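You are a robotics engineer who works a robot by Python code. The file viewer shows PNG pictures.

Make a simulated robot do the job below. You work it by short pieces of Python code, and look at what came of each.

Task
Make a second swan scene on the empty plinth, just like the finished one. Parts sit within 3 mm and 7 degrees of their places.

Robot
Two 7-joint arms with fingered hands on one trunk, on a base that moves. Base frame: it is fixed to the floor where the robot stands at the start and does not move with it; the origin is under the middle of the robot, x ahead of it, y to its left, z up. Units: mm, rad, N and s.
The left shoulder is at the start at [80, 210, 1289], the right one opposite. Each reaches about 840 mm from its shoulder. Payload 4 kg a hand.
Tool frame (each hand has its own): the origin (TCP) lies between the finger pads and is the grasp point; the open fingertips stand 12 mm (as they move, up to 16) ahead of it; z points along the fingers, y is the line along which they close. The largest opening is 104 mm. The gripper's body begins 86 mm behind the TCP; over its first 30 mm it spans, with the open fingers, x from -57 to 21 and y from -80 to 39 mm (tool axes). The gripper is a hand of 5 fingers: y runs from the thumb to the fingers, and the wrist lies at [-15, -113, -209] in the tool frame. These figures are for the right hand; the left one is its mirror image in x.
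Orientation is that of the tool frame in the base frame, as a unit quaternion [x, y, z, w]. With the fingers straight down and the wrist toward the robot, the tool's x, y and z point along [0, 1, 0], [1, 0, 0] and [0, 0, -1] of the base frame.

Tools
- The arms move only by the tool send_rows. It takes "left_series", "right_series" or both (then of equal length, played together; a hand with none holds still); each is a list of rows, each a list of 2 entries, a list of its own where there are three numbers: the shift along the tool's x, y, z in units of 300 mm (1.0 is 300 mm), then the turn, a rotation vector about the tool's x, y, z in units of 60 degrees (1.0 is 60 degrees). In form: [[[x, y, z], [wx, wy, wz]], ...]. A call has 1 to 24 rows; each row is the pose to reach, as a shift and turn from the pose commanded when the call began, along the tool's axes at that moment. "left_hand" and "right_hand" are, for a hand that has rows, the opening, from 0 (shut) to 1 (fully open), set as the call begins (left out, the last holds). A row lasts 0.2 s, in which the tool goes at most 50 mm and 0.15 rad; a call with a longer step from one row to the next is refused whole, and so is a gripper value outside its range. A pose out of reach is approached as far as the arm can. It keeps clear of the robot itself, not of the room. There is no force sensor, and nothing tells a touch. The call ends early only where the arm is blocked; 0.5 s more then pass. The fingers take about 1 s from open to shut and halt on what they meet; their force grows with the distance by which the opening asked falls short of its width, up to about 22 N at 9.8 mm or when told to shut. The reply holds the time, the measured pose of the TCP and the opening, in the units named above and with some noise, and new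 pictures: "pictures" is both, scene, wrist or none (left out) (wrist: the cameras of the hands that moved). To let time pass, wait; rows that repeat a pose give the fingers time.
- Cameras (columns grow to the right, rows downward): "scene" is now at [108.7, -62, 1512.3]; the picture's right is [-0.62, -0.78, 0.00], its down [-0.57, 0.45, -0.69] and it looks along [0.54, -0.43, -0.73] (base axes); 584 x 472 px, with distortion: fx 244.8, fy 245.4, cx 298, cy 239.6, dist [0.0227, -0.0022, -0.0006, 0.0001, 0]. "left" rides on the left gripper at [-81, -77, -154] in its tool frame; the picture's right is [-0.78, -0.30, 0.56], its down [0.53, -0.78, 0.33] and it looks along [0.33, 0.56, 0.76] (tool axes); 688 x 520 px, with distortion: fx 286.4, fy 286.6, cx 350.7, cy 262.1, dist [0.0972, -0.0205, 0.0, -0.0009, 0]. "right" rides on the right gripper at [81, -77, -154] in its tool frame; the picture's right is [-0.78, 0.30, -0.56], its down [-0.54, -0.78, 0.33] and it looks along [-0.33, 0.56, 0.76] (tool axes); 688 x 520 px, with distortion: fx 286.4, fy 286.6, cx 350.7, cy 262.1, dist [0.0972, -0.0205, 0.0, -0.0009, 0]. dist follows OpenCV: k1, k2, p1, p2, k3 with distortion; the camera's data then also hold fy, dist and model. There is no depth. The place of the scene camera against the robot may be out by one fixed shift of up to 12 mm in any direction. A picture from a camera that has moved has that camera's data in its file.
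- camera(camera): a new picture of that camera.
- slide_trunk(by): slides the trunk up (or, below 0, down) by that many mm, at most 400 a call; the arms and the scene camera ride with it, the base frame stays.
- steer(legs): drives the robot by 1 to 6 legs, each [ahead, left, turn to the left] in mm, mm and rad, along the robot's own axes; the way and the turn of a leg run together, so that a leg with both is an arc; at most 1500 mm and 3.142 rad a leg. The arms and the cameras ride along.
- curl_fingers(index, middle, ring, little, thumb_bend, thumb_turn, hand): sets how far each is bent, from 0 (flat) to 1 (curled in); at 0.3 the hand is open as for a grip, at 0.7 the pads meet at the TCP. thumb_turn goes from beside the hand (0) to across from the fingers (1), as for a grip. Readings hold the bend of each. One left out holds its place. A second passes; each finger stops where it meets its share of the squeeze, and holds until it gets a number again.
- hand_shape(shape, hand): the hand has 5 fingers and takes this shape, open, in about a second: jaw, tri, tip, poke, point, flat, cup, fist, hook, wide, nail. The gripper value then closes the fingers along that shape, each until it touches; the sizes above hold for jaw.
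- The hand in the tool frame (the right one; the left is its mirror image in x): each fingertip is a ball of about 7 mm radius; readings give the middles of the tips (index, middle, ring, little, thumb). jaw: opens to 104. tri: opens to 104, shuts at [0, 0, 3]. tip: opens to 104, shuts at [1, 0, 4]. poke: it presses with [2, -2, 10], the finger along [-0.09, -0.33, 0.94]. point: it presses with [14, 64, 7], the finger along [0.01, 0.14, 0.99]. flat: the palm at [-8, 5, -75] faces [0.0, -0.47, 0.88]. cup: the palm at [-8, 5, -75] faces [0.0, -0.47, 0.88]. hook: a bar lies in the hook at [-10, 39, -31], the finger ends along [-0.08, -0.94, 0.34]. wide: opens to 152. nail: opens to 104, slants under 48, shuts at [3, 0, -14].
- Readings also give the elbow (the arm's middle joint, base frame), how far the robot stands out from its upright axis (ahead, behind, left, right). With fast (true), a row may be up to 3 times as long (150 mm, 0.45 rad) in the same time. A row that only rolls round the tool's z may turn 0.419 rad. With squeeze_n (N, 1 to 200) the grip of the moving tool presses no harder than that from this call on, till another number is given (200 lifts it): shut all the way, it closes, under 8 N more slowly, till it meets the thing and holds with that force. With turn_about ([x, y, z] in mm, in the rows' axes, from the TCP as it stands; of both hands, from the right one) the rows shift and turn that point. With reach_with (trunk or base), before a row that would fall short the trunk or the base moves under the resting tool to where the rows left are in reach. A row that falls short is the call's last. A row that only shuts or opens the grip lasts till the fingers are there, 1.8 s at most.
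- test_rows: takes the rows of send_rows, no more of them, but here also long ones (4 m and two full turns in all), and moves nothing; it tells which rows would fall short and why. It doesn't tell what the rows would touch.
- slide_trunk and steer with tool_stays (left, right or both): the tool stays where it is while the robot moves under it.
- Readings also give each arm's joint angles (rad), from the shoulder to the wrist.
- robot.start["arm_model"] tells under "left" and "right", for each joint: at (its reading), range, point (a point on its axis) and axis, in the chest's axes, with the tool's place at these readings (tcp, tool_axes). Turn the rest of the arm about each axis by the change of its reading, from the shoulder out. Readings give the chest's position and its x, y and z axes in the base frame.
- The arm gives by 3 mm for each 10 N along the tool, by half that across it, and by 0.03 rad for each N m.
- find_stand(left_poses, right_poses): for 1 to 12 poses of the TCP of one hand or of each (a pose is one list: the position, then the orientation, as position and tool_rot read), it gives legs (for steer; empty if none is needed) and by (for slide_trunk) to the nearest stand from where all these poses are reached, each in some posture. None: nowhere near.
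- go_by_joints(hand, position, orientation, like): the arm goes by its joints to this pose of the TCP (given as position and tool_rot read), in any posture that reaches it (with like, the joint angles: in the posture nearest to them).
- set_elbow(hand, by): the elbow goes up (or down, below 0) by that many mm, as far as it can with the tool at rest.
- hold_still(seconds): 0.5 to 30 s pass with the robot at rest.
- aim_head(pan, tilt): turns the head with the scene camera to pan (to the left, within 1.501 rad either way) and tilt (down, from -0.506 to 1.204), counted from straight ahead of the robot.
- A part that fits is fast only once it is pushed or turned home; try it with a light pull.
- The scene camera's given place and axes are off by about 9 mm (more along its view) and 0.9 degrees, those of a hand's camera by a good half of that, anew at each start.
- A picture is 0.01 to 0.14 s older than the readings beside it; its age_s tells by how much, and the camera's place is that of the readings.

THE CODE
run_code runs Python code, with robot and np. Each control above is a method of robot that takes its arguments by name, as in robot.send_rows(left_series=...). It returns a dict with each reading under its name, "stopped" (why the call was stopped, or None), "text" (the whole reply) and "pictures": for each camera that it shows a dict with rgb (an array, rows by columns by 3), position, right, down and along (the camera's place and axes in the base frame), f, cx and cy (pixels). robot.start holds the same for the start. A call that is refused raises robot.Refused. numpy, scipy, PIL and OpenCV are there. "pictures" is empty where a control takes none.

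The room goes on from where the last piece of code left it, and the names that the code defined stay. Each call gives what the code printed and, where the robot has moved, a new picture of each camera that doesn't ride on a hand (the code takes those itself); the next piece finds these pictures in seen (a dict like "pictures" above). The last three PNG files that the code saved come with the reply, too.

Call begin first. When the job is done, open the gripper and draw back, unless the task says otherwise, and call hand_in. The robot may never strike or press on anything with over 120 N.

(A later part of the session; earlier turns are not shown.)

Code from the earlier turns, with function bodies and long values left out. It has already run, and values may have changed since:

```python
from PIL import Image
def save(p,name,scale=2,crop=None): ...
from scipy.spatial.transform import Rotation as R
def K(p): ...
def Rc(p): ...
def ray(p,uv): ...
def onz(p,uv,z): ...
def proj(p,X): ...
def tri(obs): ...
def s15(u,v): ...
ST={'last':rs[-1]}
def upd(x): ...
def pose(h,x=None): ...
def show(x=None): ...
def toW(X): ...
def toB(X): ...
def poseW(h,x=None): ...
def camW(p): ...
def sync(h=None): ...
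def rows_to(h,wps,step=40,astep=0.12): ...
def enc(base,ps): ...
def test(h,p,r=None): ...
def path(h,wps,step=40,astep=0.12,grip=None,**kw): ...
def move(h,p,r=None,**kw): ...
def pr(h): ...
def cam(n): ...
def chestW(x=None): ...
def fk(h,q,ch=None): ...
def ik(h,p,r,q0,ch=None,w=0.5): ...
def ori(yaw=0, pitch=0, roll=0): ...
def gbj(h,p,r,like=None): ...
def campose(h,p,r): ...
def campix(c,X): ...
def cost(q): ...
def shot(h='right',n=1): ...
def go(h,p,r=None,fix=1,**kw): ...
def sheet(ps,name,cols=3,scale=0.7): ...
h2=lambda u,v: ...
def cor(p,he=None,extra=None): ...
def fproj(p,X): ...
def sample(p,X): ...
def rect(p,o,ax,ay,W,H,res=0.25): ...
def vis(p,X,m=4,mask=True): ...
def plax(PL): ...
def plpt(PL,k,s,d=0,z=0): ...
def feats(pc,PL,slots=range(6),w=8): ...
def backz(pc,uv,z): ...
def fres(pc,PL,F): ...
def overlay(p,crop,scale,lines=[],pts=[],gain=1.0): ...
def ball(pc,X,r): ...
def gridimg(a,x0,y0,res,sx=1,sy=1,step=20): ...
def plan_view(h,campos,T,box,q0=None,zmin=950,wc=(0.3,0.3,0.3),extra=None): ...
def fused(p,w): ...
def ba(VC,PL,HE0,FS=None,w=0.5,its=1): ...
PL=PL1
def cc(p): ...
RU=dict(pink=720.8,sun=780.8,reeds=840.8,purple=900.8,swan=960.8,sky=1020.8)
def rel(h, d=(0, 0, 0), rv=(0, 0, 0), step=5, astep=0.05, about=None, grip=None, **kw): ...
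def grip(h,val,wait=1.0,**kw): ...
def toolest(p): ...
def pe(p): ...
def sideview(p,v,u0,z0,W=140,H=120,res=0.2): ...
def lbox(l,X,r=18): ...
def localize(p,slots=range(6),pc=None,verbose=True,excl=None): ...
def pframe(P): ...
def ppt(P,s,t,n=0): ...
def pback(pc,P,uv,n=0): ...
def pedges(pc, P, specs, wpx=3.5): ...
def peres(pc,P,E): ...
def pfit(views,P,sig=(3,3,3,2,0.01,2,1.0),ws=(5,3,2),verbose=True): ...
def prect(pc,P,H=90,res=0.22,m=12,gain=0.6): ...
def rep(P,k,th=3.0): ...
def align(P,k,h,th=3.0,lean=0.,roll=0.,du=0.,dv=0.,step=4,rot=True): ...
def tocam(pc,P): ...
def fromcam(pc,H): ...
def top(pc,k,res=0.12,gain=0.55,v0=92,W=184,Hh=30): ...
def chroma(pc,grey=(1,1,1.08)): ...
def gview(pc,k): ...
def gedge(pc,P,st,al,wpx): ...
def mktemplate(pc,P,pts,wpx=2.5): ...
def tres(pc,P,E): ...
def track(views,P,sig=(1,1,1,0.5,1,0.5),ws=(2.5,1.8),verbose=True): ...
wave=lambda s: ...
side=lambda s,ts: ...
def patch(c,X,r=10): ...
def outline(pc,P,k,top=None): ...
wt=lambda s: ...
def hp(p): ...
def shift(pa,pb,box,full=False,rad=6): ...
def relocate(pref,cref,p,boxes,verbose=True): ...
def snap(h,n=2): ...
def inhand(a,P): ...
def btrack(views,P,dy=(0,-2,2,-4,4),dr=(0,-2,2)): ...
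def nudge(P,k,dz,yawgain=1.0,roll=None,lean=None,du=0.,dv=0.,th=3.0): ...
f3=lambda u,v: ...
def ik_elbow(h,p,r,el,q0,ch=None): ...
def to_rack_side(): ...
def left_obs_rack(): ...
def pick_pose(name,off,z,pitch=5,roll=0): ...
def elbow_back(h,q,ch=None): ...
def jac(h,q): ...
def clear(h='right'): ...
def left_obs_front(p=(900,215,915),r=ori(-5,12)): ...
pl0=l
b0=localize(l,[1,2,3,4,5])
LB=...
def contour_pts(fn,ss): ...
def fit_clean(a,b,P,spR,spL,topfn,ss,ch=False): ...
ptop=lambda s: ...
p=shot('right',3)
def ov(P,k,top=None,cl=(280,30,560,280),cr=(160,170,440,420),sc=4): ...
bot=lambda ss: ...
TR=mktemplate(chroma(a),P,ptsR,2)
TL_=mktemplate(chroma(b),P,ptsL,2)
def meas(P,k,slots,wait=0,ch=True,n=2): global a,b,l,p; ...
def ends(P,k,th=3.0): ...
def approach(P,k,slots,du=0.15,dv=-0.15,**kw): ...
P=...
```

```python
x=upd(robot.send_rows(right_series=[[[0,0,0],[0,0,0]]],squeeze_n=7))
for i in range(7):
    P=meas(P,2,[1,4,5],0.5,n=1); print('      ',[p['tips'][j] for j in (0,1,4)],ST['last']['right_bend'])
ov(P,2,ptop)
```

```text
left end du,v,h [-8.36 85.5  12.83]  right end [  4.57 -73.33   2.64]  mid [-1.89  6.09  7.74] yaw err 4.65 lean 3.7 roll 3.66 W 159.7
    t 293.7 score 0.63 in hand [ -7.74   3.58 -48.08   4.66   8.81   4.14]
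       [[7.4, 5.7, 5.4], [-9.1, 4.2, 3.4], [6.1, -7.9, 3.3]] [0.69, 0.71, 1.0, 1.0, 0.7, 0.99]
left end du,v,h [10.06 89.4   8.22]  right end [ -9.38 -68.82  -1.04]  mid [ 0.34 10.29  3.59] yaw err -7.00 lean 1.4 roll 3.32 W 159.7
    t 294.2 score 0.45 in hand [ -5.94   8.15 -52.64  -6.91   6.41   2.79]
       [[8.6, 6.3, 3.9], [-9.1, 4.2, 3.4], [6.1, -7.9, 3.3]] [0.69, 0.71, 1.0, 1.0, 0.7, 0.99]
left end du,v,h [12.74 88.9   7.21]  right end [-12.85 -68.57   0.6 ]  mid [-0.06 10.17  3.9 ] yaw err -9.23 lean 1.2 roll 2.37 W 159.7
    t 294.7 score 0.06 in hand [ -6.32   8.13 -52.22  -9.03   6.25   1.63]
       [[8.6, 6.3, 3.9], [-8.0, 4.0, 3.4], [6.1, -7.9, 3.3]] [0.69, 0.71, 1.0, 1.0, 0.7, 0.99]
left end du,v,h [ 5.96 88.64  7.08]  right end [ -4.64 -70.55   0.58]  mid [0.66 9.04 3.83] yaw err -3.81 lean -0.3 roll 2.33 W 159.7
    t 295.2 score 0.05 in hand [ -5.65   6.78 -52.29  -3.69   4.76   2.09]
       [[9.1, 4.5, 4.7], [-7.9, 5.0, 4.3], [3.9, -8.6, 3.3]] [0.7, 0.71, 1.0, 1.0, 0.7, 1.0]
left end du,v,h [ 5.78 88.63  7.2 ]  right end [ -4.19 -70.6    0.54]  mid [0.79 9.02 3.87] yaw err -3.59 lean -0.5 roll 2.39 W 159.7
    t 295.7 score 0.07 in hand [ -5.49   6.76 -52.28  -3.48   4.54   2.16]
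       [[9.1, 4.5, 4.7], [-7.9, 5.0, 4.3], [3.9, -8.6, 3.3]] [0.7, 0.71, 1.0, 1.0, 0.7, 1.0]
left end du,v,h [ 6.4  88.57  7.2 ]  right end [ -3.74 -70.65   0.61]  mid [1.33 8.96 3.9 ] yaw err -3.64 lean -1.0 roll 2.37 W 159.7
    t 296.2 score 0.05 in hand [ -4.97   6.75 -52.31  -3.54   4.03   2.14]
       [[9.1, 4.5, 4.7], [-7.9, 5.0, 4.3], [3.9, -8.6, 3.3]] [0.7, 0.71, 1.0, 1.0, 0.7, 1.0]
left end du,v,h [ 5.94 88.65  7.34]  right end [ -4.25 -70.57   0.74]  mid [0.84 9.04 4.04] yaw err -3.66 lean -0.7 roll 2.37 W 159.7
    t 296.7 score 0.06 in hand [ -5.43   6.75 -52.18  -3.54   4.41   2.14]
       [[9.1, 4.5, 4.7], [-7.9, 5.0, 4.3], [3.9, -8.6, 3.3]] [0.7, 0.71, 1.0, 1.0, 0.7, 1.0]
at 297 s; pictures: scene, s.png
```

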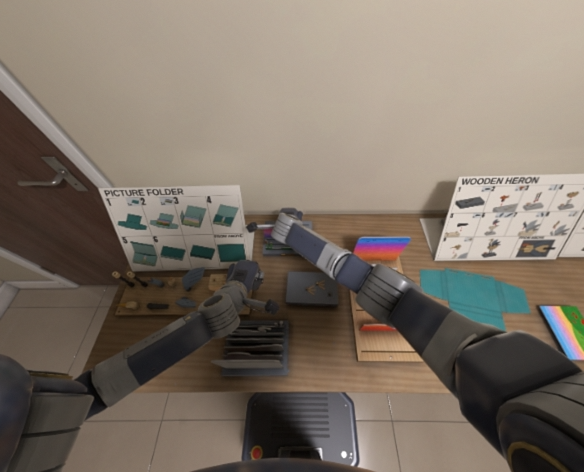

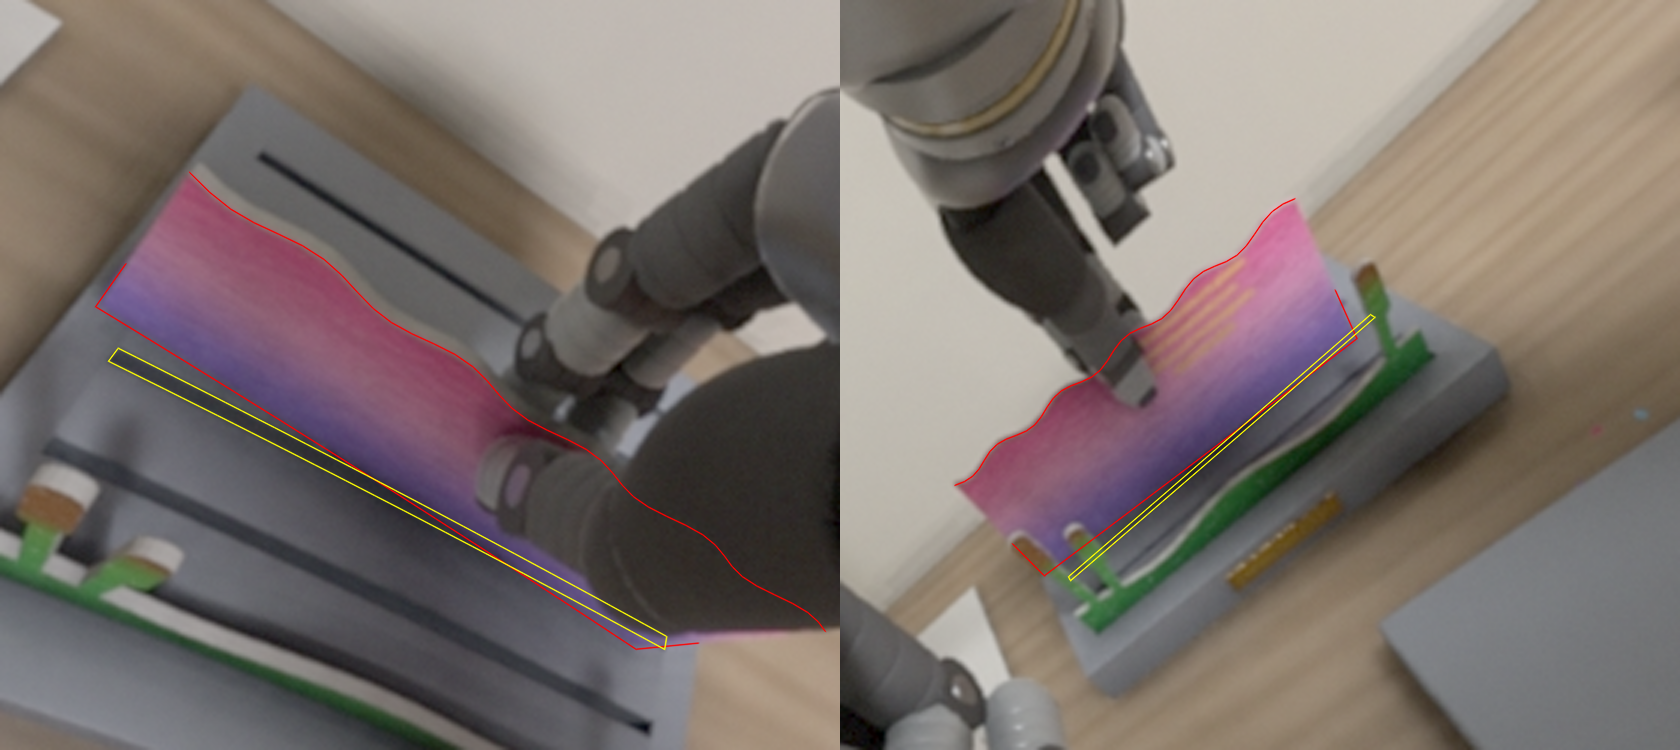

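```python
rel('right',(0,0,5),step=2.5); P[2]+=5; P=meas(P,2,[1,4,5],0)
P=nudge(P,2,-2,roll=-1.2,lean=0); P=meas(P,2,[1,4,5],0.5); P=meas(P,2,[1,4,5],1.0); print([p['tips'][j] for j in (0,1,4)])
```

```text
left end du,v,h [-2.11 89.49 13.99]  right end [  4.03 -69.71   3.3 ]  mid [0.96 9.89 8.65] yaw err 2.21 lean -2.0 roll 3.84 W 159.7
    t 297.5 score 0.12 in hand [ -4.64   6.92 -52.36   2.16   3.13   4.12]
  nudge [-0.91 -9.89 -2.  ] [-5.04  2.01 -2.21]
left end du,v,h [ 1.01 80.    5.4 ]  right end [ -0.49 -79.65   7.71]  mid [0.26 0.18 6.56] yaw err -0.54 lean 0.1 roll -0.83 W 159.7
    t 299.0 score 0.13 in hand [ -4.94   7.03 -52.36   1.61   3.07   4.5 ]
left end du,v,h [ 1.75 79.96  5.07]  right end [ -0.16 -79.68   7.73]  mid [0.79 0.14 6.4 ] yaw err -0.69 lean -1.0 roll -0.95 W 159.7
    t 300.0 score 0.13 in hand [ -4.29   7.06 -52.37   1.45   2.07   4.36]
[[8.5, 3.8, 3.3], [-8.1, 4.7, 4.8], [2.5, -9.1, 3.7]]
at 300 s; pictures: scene
```

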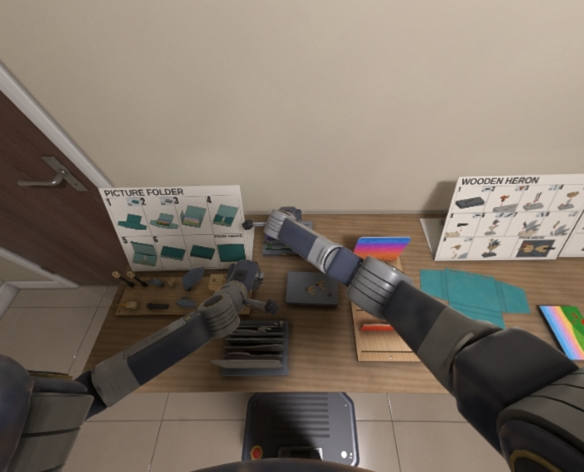

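```python
def servo(P,k,slots,du=0.15,dv=-0.15,iters=10,**kw):
    P=meas(P,k,slots,0,**kw)
    for i in range(iters):
        e=ends(P,k); lo=np.argmin(e[:,2]); h=e[lo,2]
        if e[:,2].max()<-2.0 and abs(e[:,0]-du).max()<1.3: print('IN'); return P,True
        if h<-1.0 and abs(e[lo,0]-du)<1.0:
            # low corner is in: bring the other end over the slot and go on down
            other=e[1-lo,0]-du
            if abs(other)>0.9: P=nudge(P,k,-0.5,yawgain=0.8,du=du,dv=dv)
            else: P=nudge(P,k,-2.5,yawgain=0.6,du=du+0.3*(e[:,0].mean()-du),dv=dv+0.3*(e[:,1].mean()-dv))
        elif h<0.8:
            if abs(e[lo,0]-du)<0.4 and abs(e[:,1].mean()-dv)<0.8 and ST.get('pushed',0)<1:
                ST['pushed']=1; rel('right',(0,0,-2),step=1); P=P.copy(); P[2]-=1.5
            else:
                ST['pushed']=0; rel('right',(0,0,3),step=3); P=P.copy(); P[2]+=2; print('  back off')
        elif h<3.2 and abs(e[lo,0]-du)<0.45 and abs(e[1-lo,0]-du)<1.2 and abs(e[:,1].mean()-dv)<0.7:
            ST['pushed']=0; P=nudge(P,k,-(h+2.2),yawgain=0,du=e[:,0].mean()-0.7*(e[lo,0]-du),dv=dv+0.5*(e[:,1].mean()-dv))
        else:
            P=nudge(P,k,2.0-h if h>3 or h<1.2 else 0,yawgain=0.9,du=du+0.15*(e[:,0].mean()-du),dv=dv+0.15*(e[:,1].mean()-dv))
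        if ST['last']['stopped']: return P,False
        P=meas(P,k,slots,0,**kw)
    return P,False
P,ok=servo(P,2,[1,4,5]); ov(P,2,ptop)
```

```text
left end du,v,h [ 1.83 79.95  5.03]  right end [ -0.18 -79.7    7.64]  mid [0.82 0.13 6.34] yaw err -0.72 lean -1.0 roll -0.93 W 159.7
    t 300.0 score 0.12 in hand [ -4.26   7.05 -52.44   1.42   2.04   4.38]
  nudge [-0.57 -0.24 -3.03] [0.   0.   0.65]
left end du,v,h [ 0.17 79.67  2.92]  right end [ -0.17 -79.98   5.8 ]  mid [-0.   -0.15  4.36] yaw err -0.12 lean -1.1 roll -1.03 W 159.7
    t 300.6 score 0.11 in hand [ -4.07   7.08 -52.33   1.5    1.81   4.35]
  nudge [-0.01  0.   -5.12] [ 0.  0. -0.]
left end du,v,h [ 1.52 79.64 -3.33]  right end [  0.67 -80.    -0.11]  mid [ 1.1  -0.18 -1.72] yaw err -0.31 lean -1.6 roll -1.16 W 159.7
    t 301.4 score 0.12 in hand [ -3.48   6.97 -52.32   1.34   1.29   4.17]
  back off
left end du,v,h [ 1.28 79.27 -1.7 ]  right end [ -1.7  -80.26   4.33]  mid [-0.21 -0.5   1.31] yaw err -1.07 lean -0.3 roll -2.17 W 159.7
    t 302.6 score 0.15 in hand [ -4.62   6.15 -52.4    0.58   2.72   3.12]
  back off
left end du,v,h [ 2.08 79.09  1.64]  right end [ -2.45 -80.42   7.31]  mid [-0.19 -0.67  4.48] yaw err -1.63 lean -0.0 roll -2.04 W 159.7
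    t 303.1 score 0.09 in hand [ -4.87   6.27 -52.5    0.06   3.03   3.2 ]
  nudge [0.29 0.44 0.  ] [0.   0.   1.46]
left end du,v,h [ 0.68 79.4   1.91]  right end [  0.71 -80.17   7.67]  mid [ 0.69 -0.38  4.79] yaw err 0.01 lean -0.4 roll -2.07 W 159.7
    t 303.7 score 0.11 in hand [ -4.59   6.37 -52.75   0.07   2.86   3.3 ]
  nudge [-0.46  0.19  0.  ] [ 0.    0.   -0.01]
left end du,v,h [ 0.09 79.67  1.81]  right end [ -0.22 -79.89   7.84]  mid [-0.06 -0.11  4.83] yaw err -0.11 lean -0.5 roll -2.16 W 159.7
    t 304.1 score 0.12 in hand [ -4.43   6.29 -52.6    0.01   2.6    3.22]
  nudge [ 0.04 -0.02 -4.01] [ 0.  0. -0.]
left end du,v,h [ 0.01 79.26 -1.94]  right end [ -0.5  -80.31   3.96]  mid [-0.25 -0.53  1.01] yaw err -0.18 lean -0.5 roll -2.12 W 159.7
    t 304.8 score 0.14 in hand [ -4.56   6.36 -52.64  -0.02   2.75   3.3 ]
  nudge [ 0.28  0.27 -2.5 ] [0.   0.   0.11]
left end du,v,h [ 0.51 79.43 -4.66]  right end [  0.34 -80.15   1.07]  mid [ 0.43 -0.36 -1.8 ] yaw err -0.06 lean -0.9 roll -2.06 W 159.7
    t 305.3 score 0.16 in hand [ -4.27   6.23 -52.17   0.08   2.4    3.19]
  nudge [-0.19  0.15 -2.5 ] [0.   0.   0.04]
left end du,v,h [ 0.51 79.71 -7.79]  right end [  0.01 -79.87  -2.27]  mid [ 0.26 -0.08 -5.03] yaw err -0.18 lean -1.6 roll -1.98 W 159.7
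    t 305.8 score 0.15 in hand [ -3.42   6.38 -52.51  -0.06   1.61   3.33]
IN
at 306 s; pictures: scene, s.png
```

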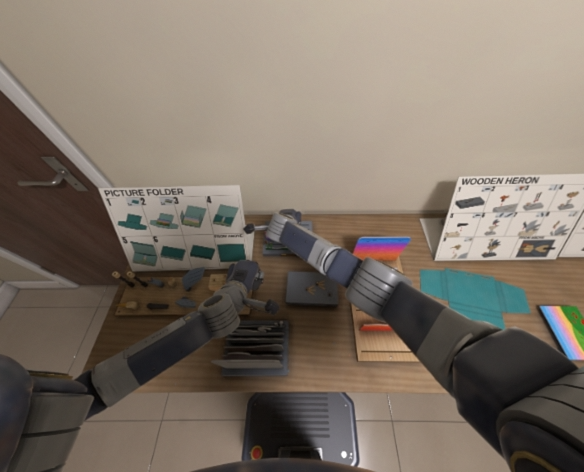

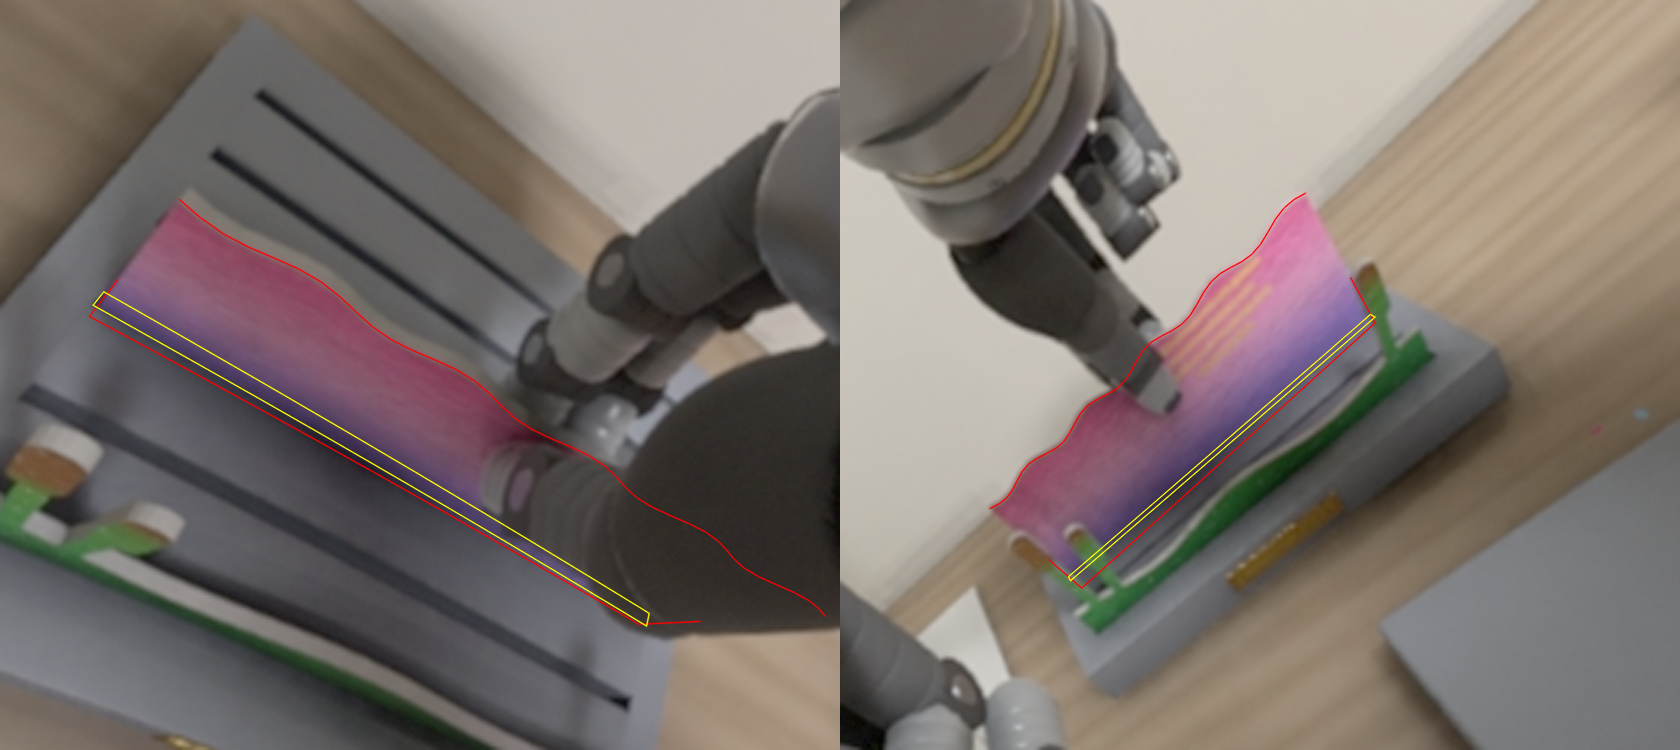

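```python
def seat(P,k,slots,**kw):
    for i in range(7):
        z0=P[2]; Q=P.copy(); c=ppt(P,0,0,1.5)
        rv=np.array([-np.clip(P[5],-0.7,0.7),-np.clip(P[4],-1,1)*0.8,0]) if P[2]-PL[2]>-11 else np.zeros(3)
        x=rel('right',(0,0,-2.5),rv,step=1.3,about=c); Q[2]=max(Q[2]-2.5,PL[2]-13.3); Q[5]+=rv[0]; Q[4]+=rv[1]
        P=meas(Q,k,slots,0,**kw)
        if x['stopped'] or z0-P[2]<0.8: break
    return P
P=seat(P,2,[1,4,5]); ov(P,2,ptop)
```

```text
left end du,v,h [ 0.4  79.8  -8.44]  right end [ -0.21 -79.83  -4.49]  mid [ 0.09 -0.02 -6.46] yaw err -0.22 lean -0.3 roll -1.42 W 159.7
    t 306.8 score 0.14 in hand [ -4.06   6.19 -52.3   -0.15   2.13   3.11]
left end du,v,h [  0.24  79.88 -10.26]  right end [ -0.11 -79.78  -8.38]  mid [ 0.07  0.05 -9.32] yaw err -0.12 lean 0.4 roll -0.68 W 159.7
    t 307.5 score 0.15 in hand [ -4.59   6.23 -52.3   -0.06   2.67   3.18]
left end du,v,h [  1.82  79.5  -11.86]  right end [  1.47 -80.18 -11.9 ]  mid [  1.64  -0.34 -11.88] yaw err -0.12 lean -1.9 roll 0.02 W 159.7
    t 308.2 score 0.13 in hand [ -2.43   6.16 -52.32  -0.02   0.72   3.09]
left end du,v,h [  1.7   80.6  -11.86]  right end [  1.1  -79.07 -12.02]  mid [  1.4    0.76 -11.94] yaw err -0.22 lean -1.0 roll 0.06 W 159.7
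    t 308.9 score 0.16 in hand [ -3.67   5.96 -51.73  -0.17   1.88   3.04]
at 309 s; pictures: scene, s.png
```

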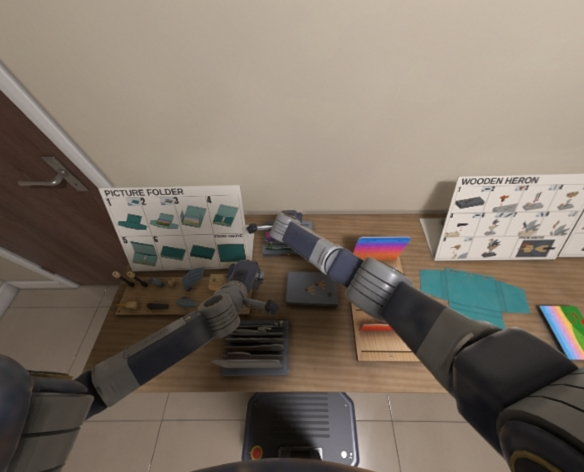

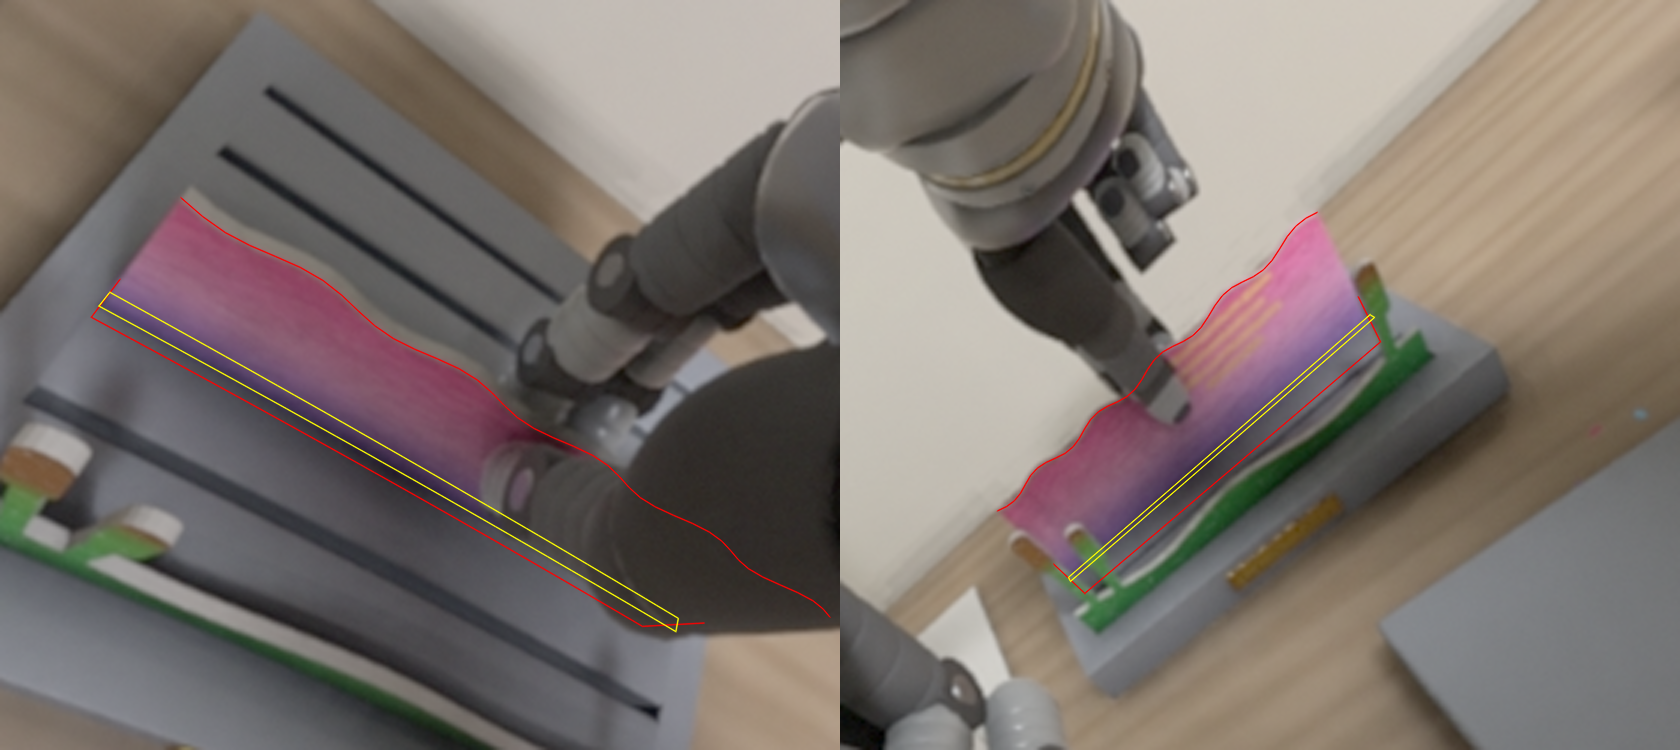

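```python
rel('right',(0,0,2)); grip('right',0.11,wait=1.2)
rel('right',(0,0,50),step=8)
P=meas(P,2,[1,4,5],0.5); PPINK=P.copy(); TPINK=(TR,TL_); ov(P,2,ptop)
```

```text
width 9.6 [[8.2, 12.6, 4.0], [-9.1, 12.9, 3.8], [-24.7, -6.0, -55.9], [-35.8, -7.9, -62.5], [0.0, -12.8, 3.7]]
left end du,v,h [  1.11  80.75 -11.91]  right end [  0.55 -78.93 -12.01]  mid [  0.83   0.91 -11.96] yaw err -0.20 lean -0.7 roll 0.04 W 159.7
    t 314.2 score 0.16 in hand [  -5.15   10.24 -100.84   -0.21    1.99    3.27]
at 314 s; pictures: scene, s.png
```

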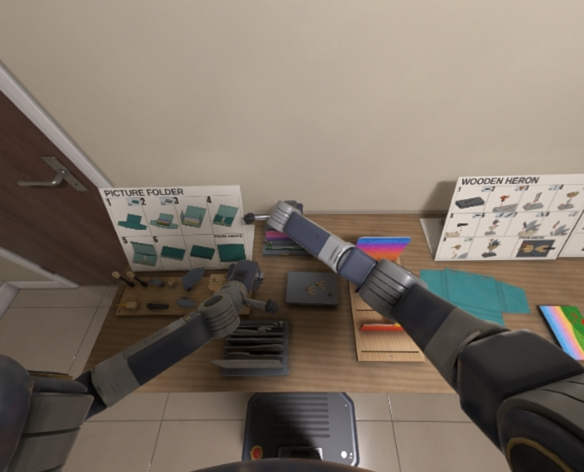

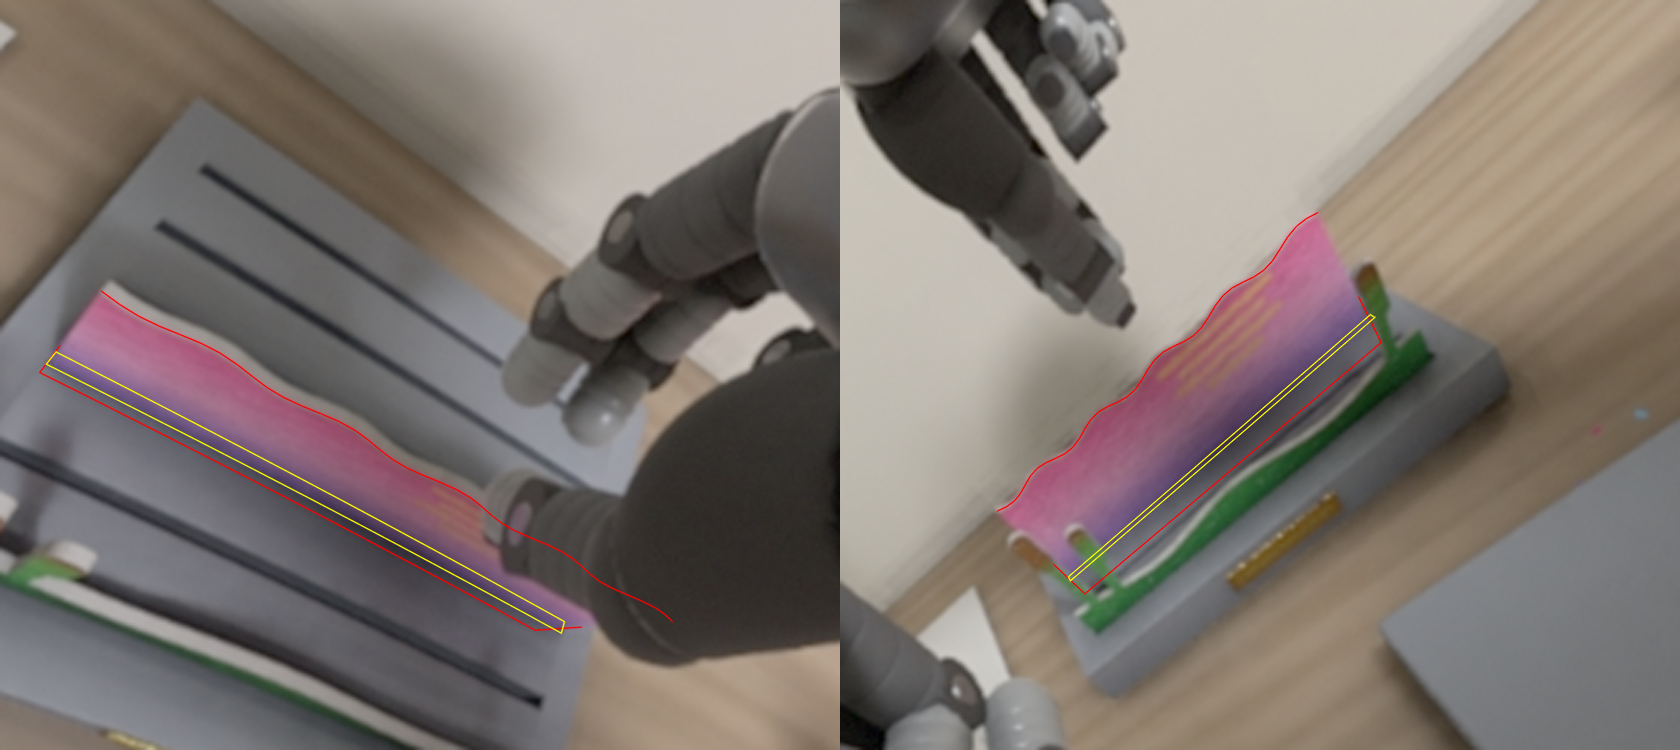

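```python
def to_rack(name,off,z,roll=0):
    pp,rr=pick_pose(name,off,z,5,roll); c=poseW('right')[0]
    sync('right'); path('right',[((c[0]-15,c[1]-20,1030),None),((1000,-60,1050),rr),((pp[0],pp[1],1040),rr)],step=30); print(clear()); return pp,rr
pp,rr=to_rack('swan',-34,874.5)
go('right',pp+[0,0,70],rr,step=15); print(clear()); p=shot('right',2); pe(p)
im=gridimg(255*(rect(cc(p),(RU['swan']-1.5,-90,915),(0,-1,0),(0,0,-1),180,105,0.15)/255)**0.8,-90,915,0.15,-1,-1,10); save(im,'s.png',1); save(p,'r.png',1.5)
```

```text
(np.float64(109.2), array([ 577., -160., 1092.]))
(np.float64(82.8), array([ 552., -127., 1090.]))
tool [ 962.7  -214.39  946.12] [ 0.15 -5.05  0.5 ]
at 322 s; pictures: scene, s.png, r.png
```

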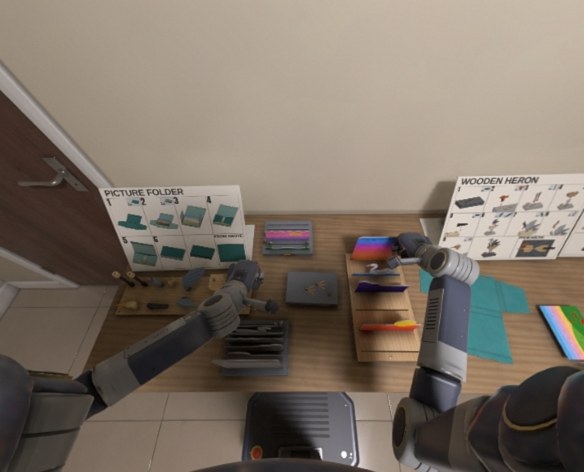

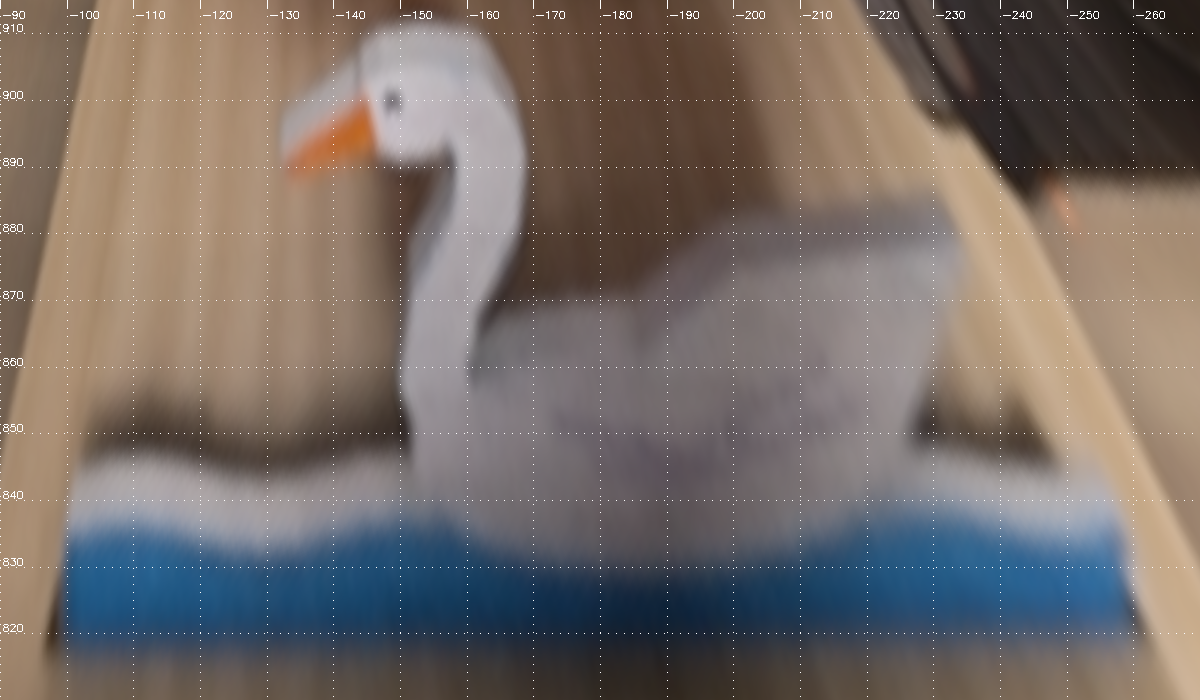

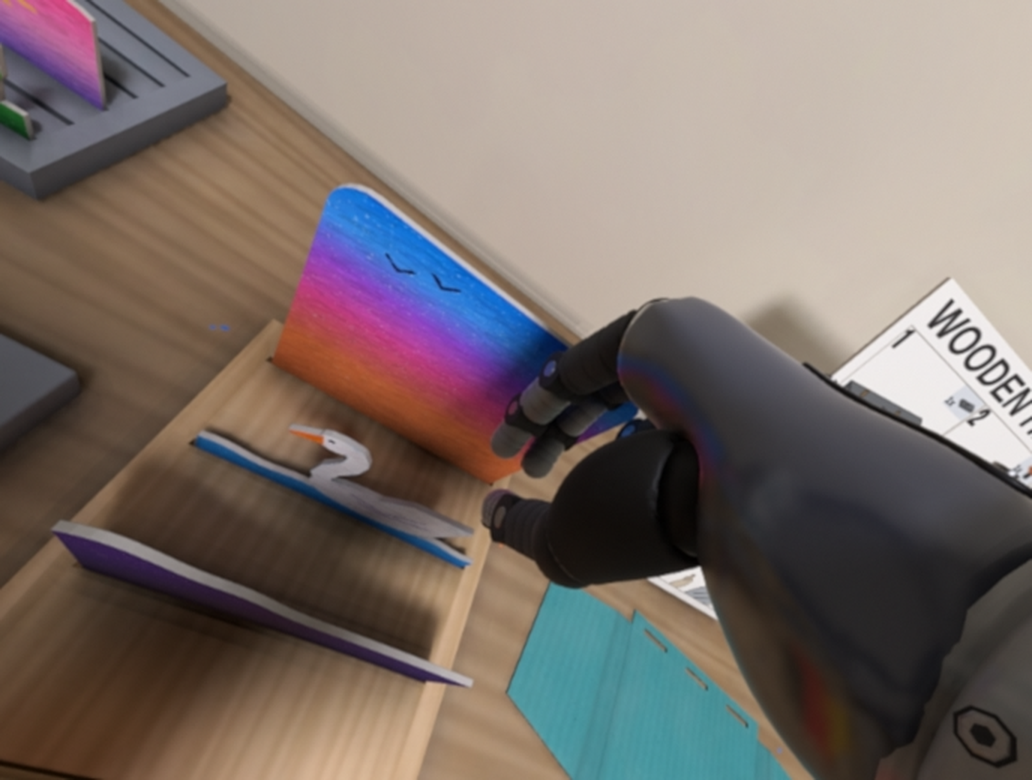

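```python
pp=pp+[0,1,-1]
rel('right',pp+[0,0,25]-toolest(p)[0],step=10); p=shot('right',1); pe(p)
rel('right',pp-toolest(p)[0],step=6); pb=shot('right',2); pe(pb)
grip('right',0,wait=2.5,squeeze_n=7); pg=shot('right',2); pe(pg)
sheet([overlay(q,np.array([130,190,420,420]),2.8,gain=1.4) for q in (pb,pg)],'r.png',2,1)
```

```text
tool [ 963.57 -213.21  897.83] [ 0.15 -5.09  0.52]
tool [ 960.66 -212.98  874.76] [ 0.16 -5.08  0.51]
width 0.0 [[9.4, 7.0, 3.7], [-8.7, 7.2, 2.8], [-24.3, -3.9, -65.1], [-36.9, -4.6, -70.7], [-0.5, -5.3, 2.4]]
tool [ 960.9  -213.64  873.67] [ 0.19 -5.12  0.46]
at 329 s; pictures: scene, r.png
```

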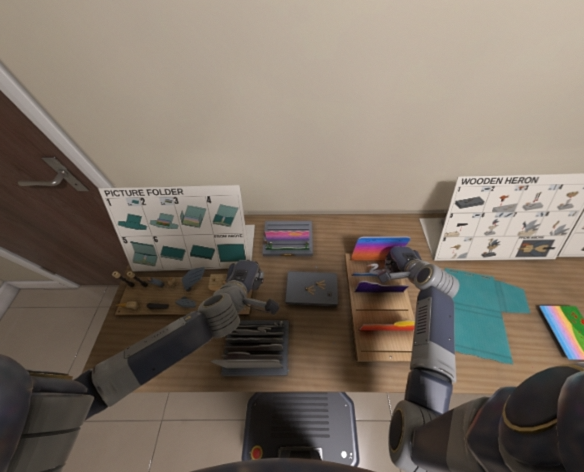

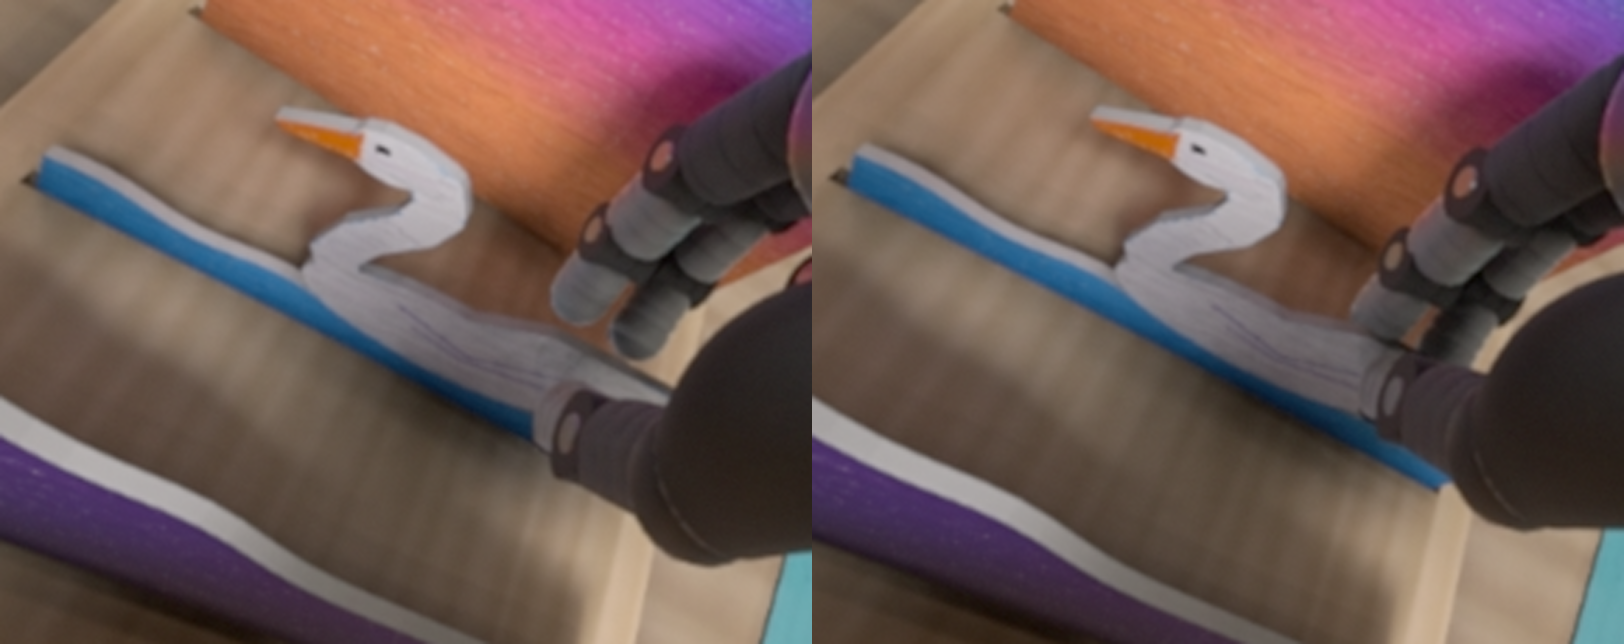

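```python
bx1=(225,222,275,255); bx2=(140,235,175,265)
rel('right',(0,0,8),step=1.5); q=snap('right',1); print(shift(pg,q,bx1,rad=15),shift(pg,q,bx2,rad=15))
rel('right',(0,0,16),step=1.5)
for i in range(6):
    upd(robot.hold_still(seconds=0.5)); q=snap('right',1); print(q['t'],shift(pg,q,bx1,rad=15),shift(pg,q,bx2,rad=15),[q['tips'][j] for j in (0,1,4)])
Image.fromarray(overlay(q,np.array([100,190,420,420]),4,gain=1.4)).save('r.png')
```

```text
[ 0.32 -0.56] [2.7  1.56]
333.6 [-0.83  3.01] [-2.86  6.2 ] [[9.4, 7.0, 3.7], [-8.8, 7.6, 3.7], [-0.6, -6.6, 3.7]]
334.1 [-0.86  2.99] [-2.76  6.25] [[9.4, 7.0, 3.7], [-8.8, 7.6, 3.7], [-0.6, -6.6, 3.7]]
334.6 [-0.86  2.99] [-2.86  6.2 ] [[9.4, 7.0, 3.7], [-8.8, 7.6, 3.7], [-0.6, -6.6, 3.7]]
335.1 [-0.86  2.99] [-2.82  6.23] [[9.4, 7.0, 3.7], [-8.8, 7.6, 3.7], [-0.6, -6.6, 3.7]]
335.6 [-0.35  5.29] [-1.98  6.79] [[8.8, 6.2, 4.2], [-8.8, 7.6, 3.7], [-0.6, -6.6, 3.7]]
336.1 [-0.09  4.07] [-1.24  1.75] [[8.7, 7.4, 3.4], [-8.7, 6.8, 3.3], [0.6, -7.4, 3.8]]
at 336 s; pictures: scene, r.png
```

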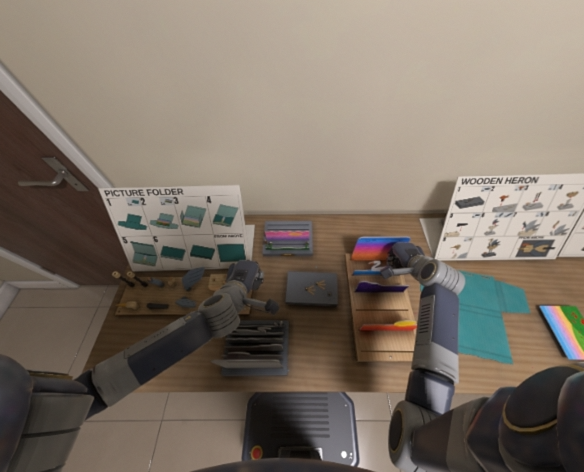

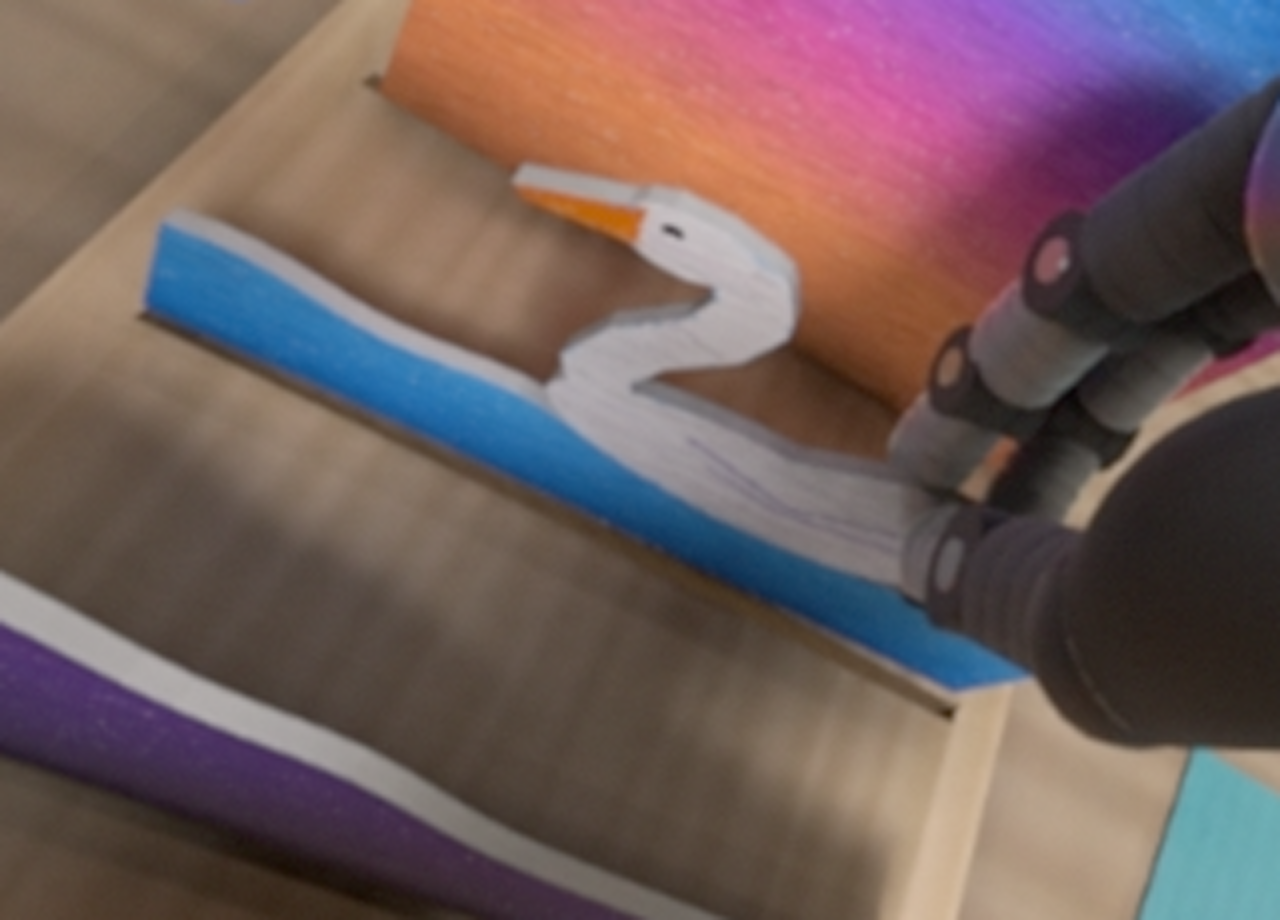

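```python
sync('right'); c=poseW('right')[0]; r5=ori(0.3,5,0)
path('right',[((c[0]-3,c[1],980),None),((955,-200,1050),r5),((1000,-20,1050),None),((1085.3,94.8,1000),None),((1085.3,94.8,958),None)],step=16); pr('right')
p=shot('right',2); l=snap('left'); a=localize(p,[1,3,4,5]); b=relocate(pl0,b0,l,LB)
stop_=lambda s:33.5+2*np.cos(2*np.pi*(s-70)/40)
P=np.r_[plpt(PL,1,0.,-1.5,67.),0.3,0,0,159.6]; CL=(260,0,560,280);CR=(110,170,420,450)
ov(P,1,stop_,CL,CR)
```

```text
right [1085.98   94.61  959.7 ] rot vs DOWN(deg) [-0.12 -4.64  0.07] cmd [1085.3   94.8  958. ] w 0.0 q [-0.044, 0.67, -0.846, 1.075, -0.072, -1.059, 0.916] chest z 1389.2
loc right 30 ends 4 inl 30 med 0.08 [0.04 0.48 0.29] [-0.01  0.01  0.07]
reloc 6 [ 0.98 -0.21 -1.17] [ 0.05 -0.02  0.11] 1.57
at 346 s; pictures: scene, s.png
```

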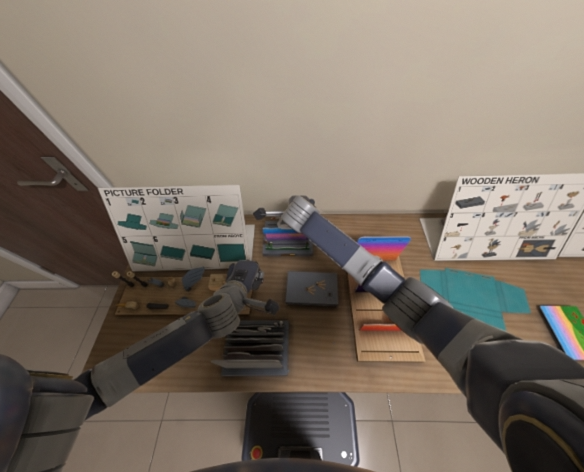

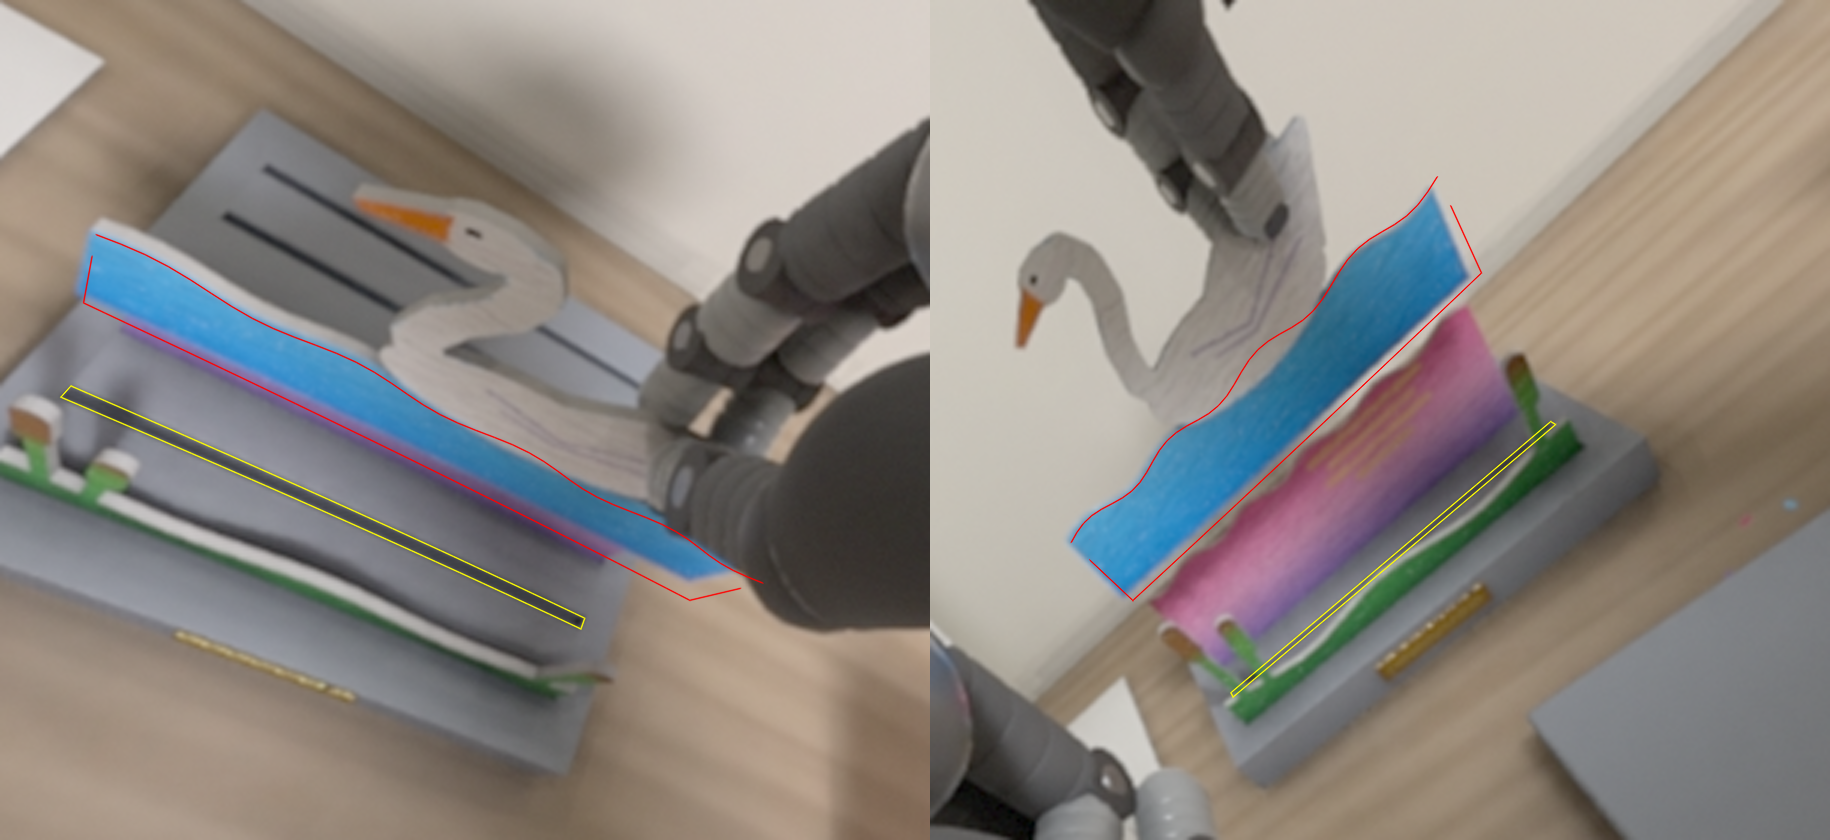

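```python
def px(uv,crop,sc=3,x0=0): return ((uv[0]-x0+0.5)/sc-0.5+crop[0],(uv[1]+0.5)/sc-0.5+crop[1])
def pose_from(BL,BR,T):
    s=(BL-BR)/np.linalg.norm(BL-BR); O=(BL+BR)/2; t=T-O; t-=s*(t@s); t/=np.linalg.norm(t); M=np.c_[np.cross(s,t),s,t]
    e=R.from_matrix(M).as_euler('ZXY',degrees=True); return np.r_[O,e[0],e[2],e[1],159.6]
T3=[tri([(a,px(u,CR)),(b,px(v,CL,x0=930))]) for u,v in [((76,295),(1130,598)),((689,580),(1469,277)),((473,232),(1033,280))]]; print(T3)
P=pose_from(*[t[0] for t in T3]); rep(P,1)
spR=[('B',np.arange(-75,77,7.)),('L',np.arange(5,30,5.)),('R',np.arange(4,16,4.))]; spL=[('B',np.arange(-75,77,10.)),('L',np.arange(5,30,5.)),('R',np.arange(5,30,5.))]
P=pfit([(chroma(a),spR),(chroma(b),spL)],P,ws=(3,2)); rep(P,1); print(inhand(a,P), pback(a,P,px((473,232),CR)),pback(b,P,px((1033,280),CL,x0=930)))
sheet([prect(a,P,105),prect(b,P,105)],'s.png',1,1.2)
```

```text
[(array([1082.94,  208.52,  890.5 ]), [0.7, 0.7]), (array([1088.29,   49.97,  888.82]), [0.4, 0.4]), (array([1083.33,  158.  ,  986.71]), [0.1, 0.1])]
left end du,v,h [ 0.41 81.23 68.16]  right end [  4.98 -78.3   66.48]  mid [ 2.69  1.47 67.32] yaw err 1.64 lean -0.8 roll 0.61 W 159.6
edges [(30, np.float64(0.07)), (26, np.float64(0.09))] sd [0.05 0.06 0.09 0.06 0.01 0.1  0.11]
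left end du,v,h [ 0.25 81.47 70.31]  right end [  4.73 -77.59  66.79]  mid [ 2.49  1.94 68.55] yaw err 1.61 lean -0.8 roll 1.26 W 159.2
[ -5.1   34.1  -68.02   1.98   3.5    1.16] [[30.41 95.44]] [[30.49 95.21]]
at 346 s; pictures: s.png
```

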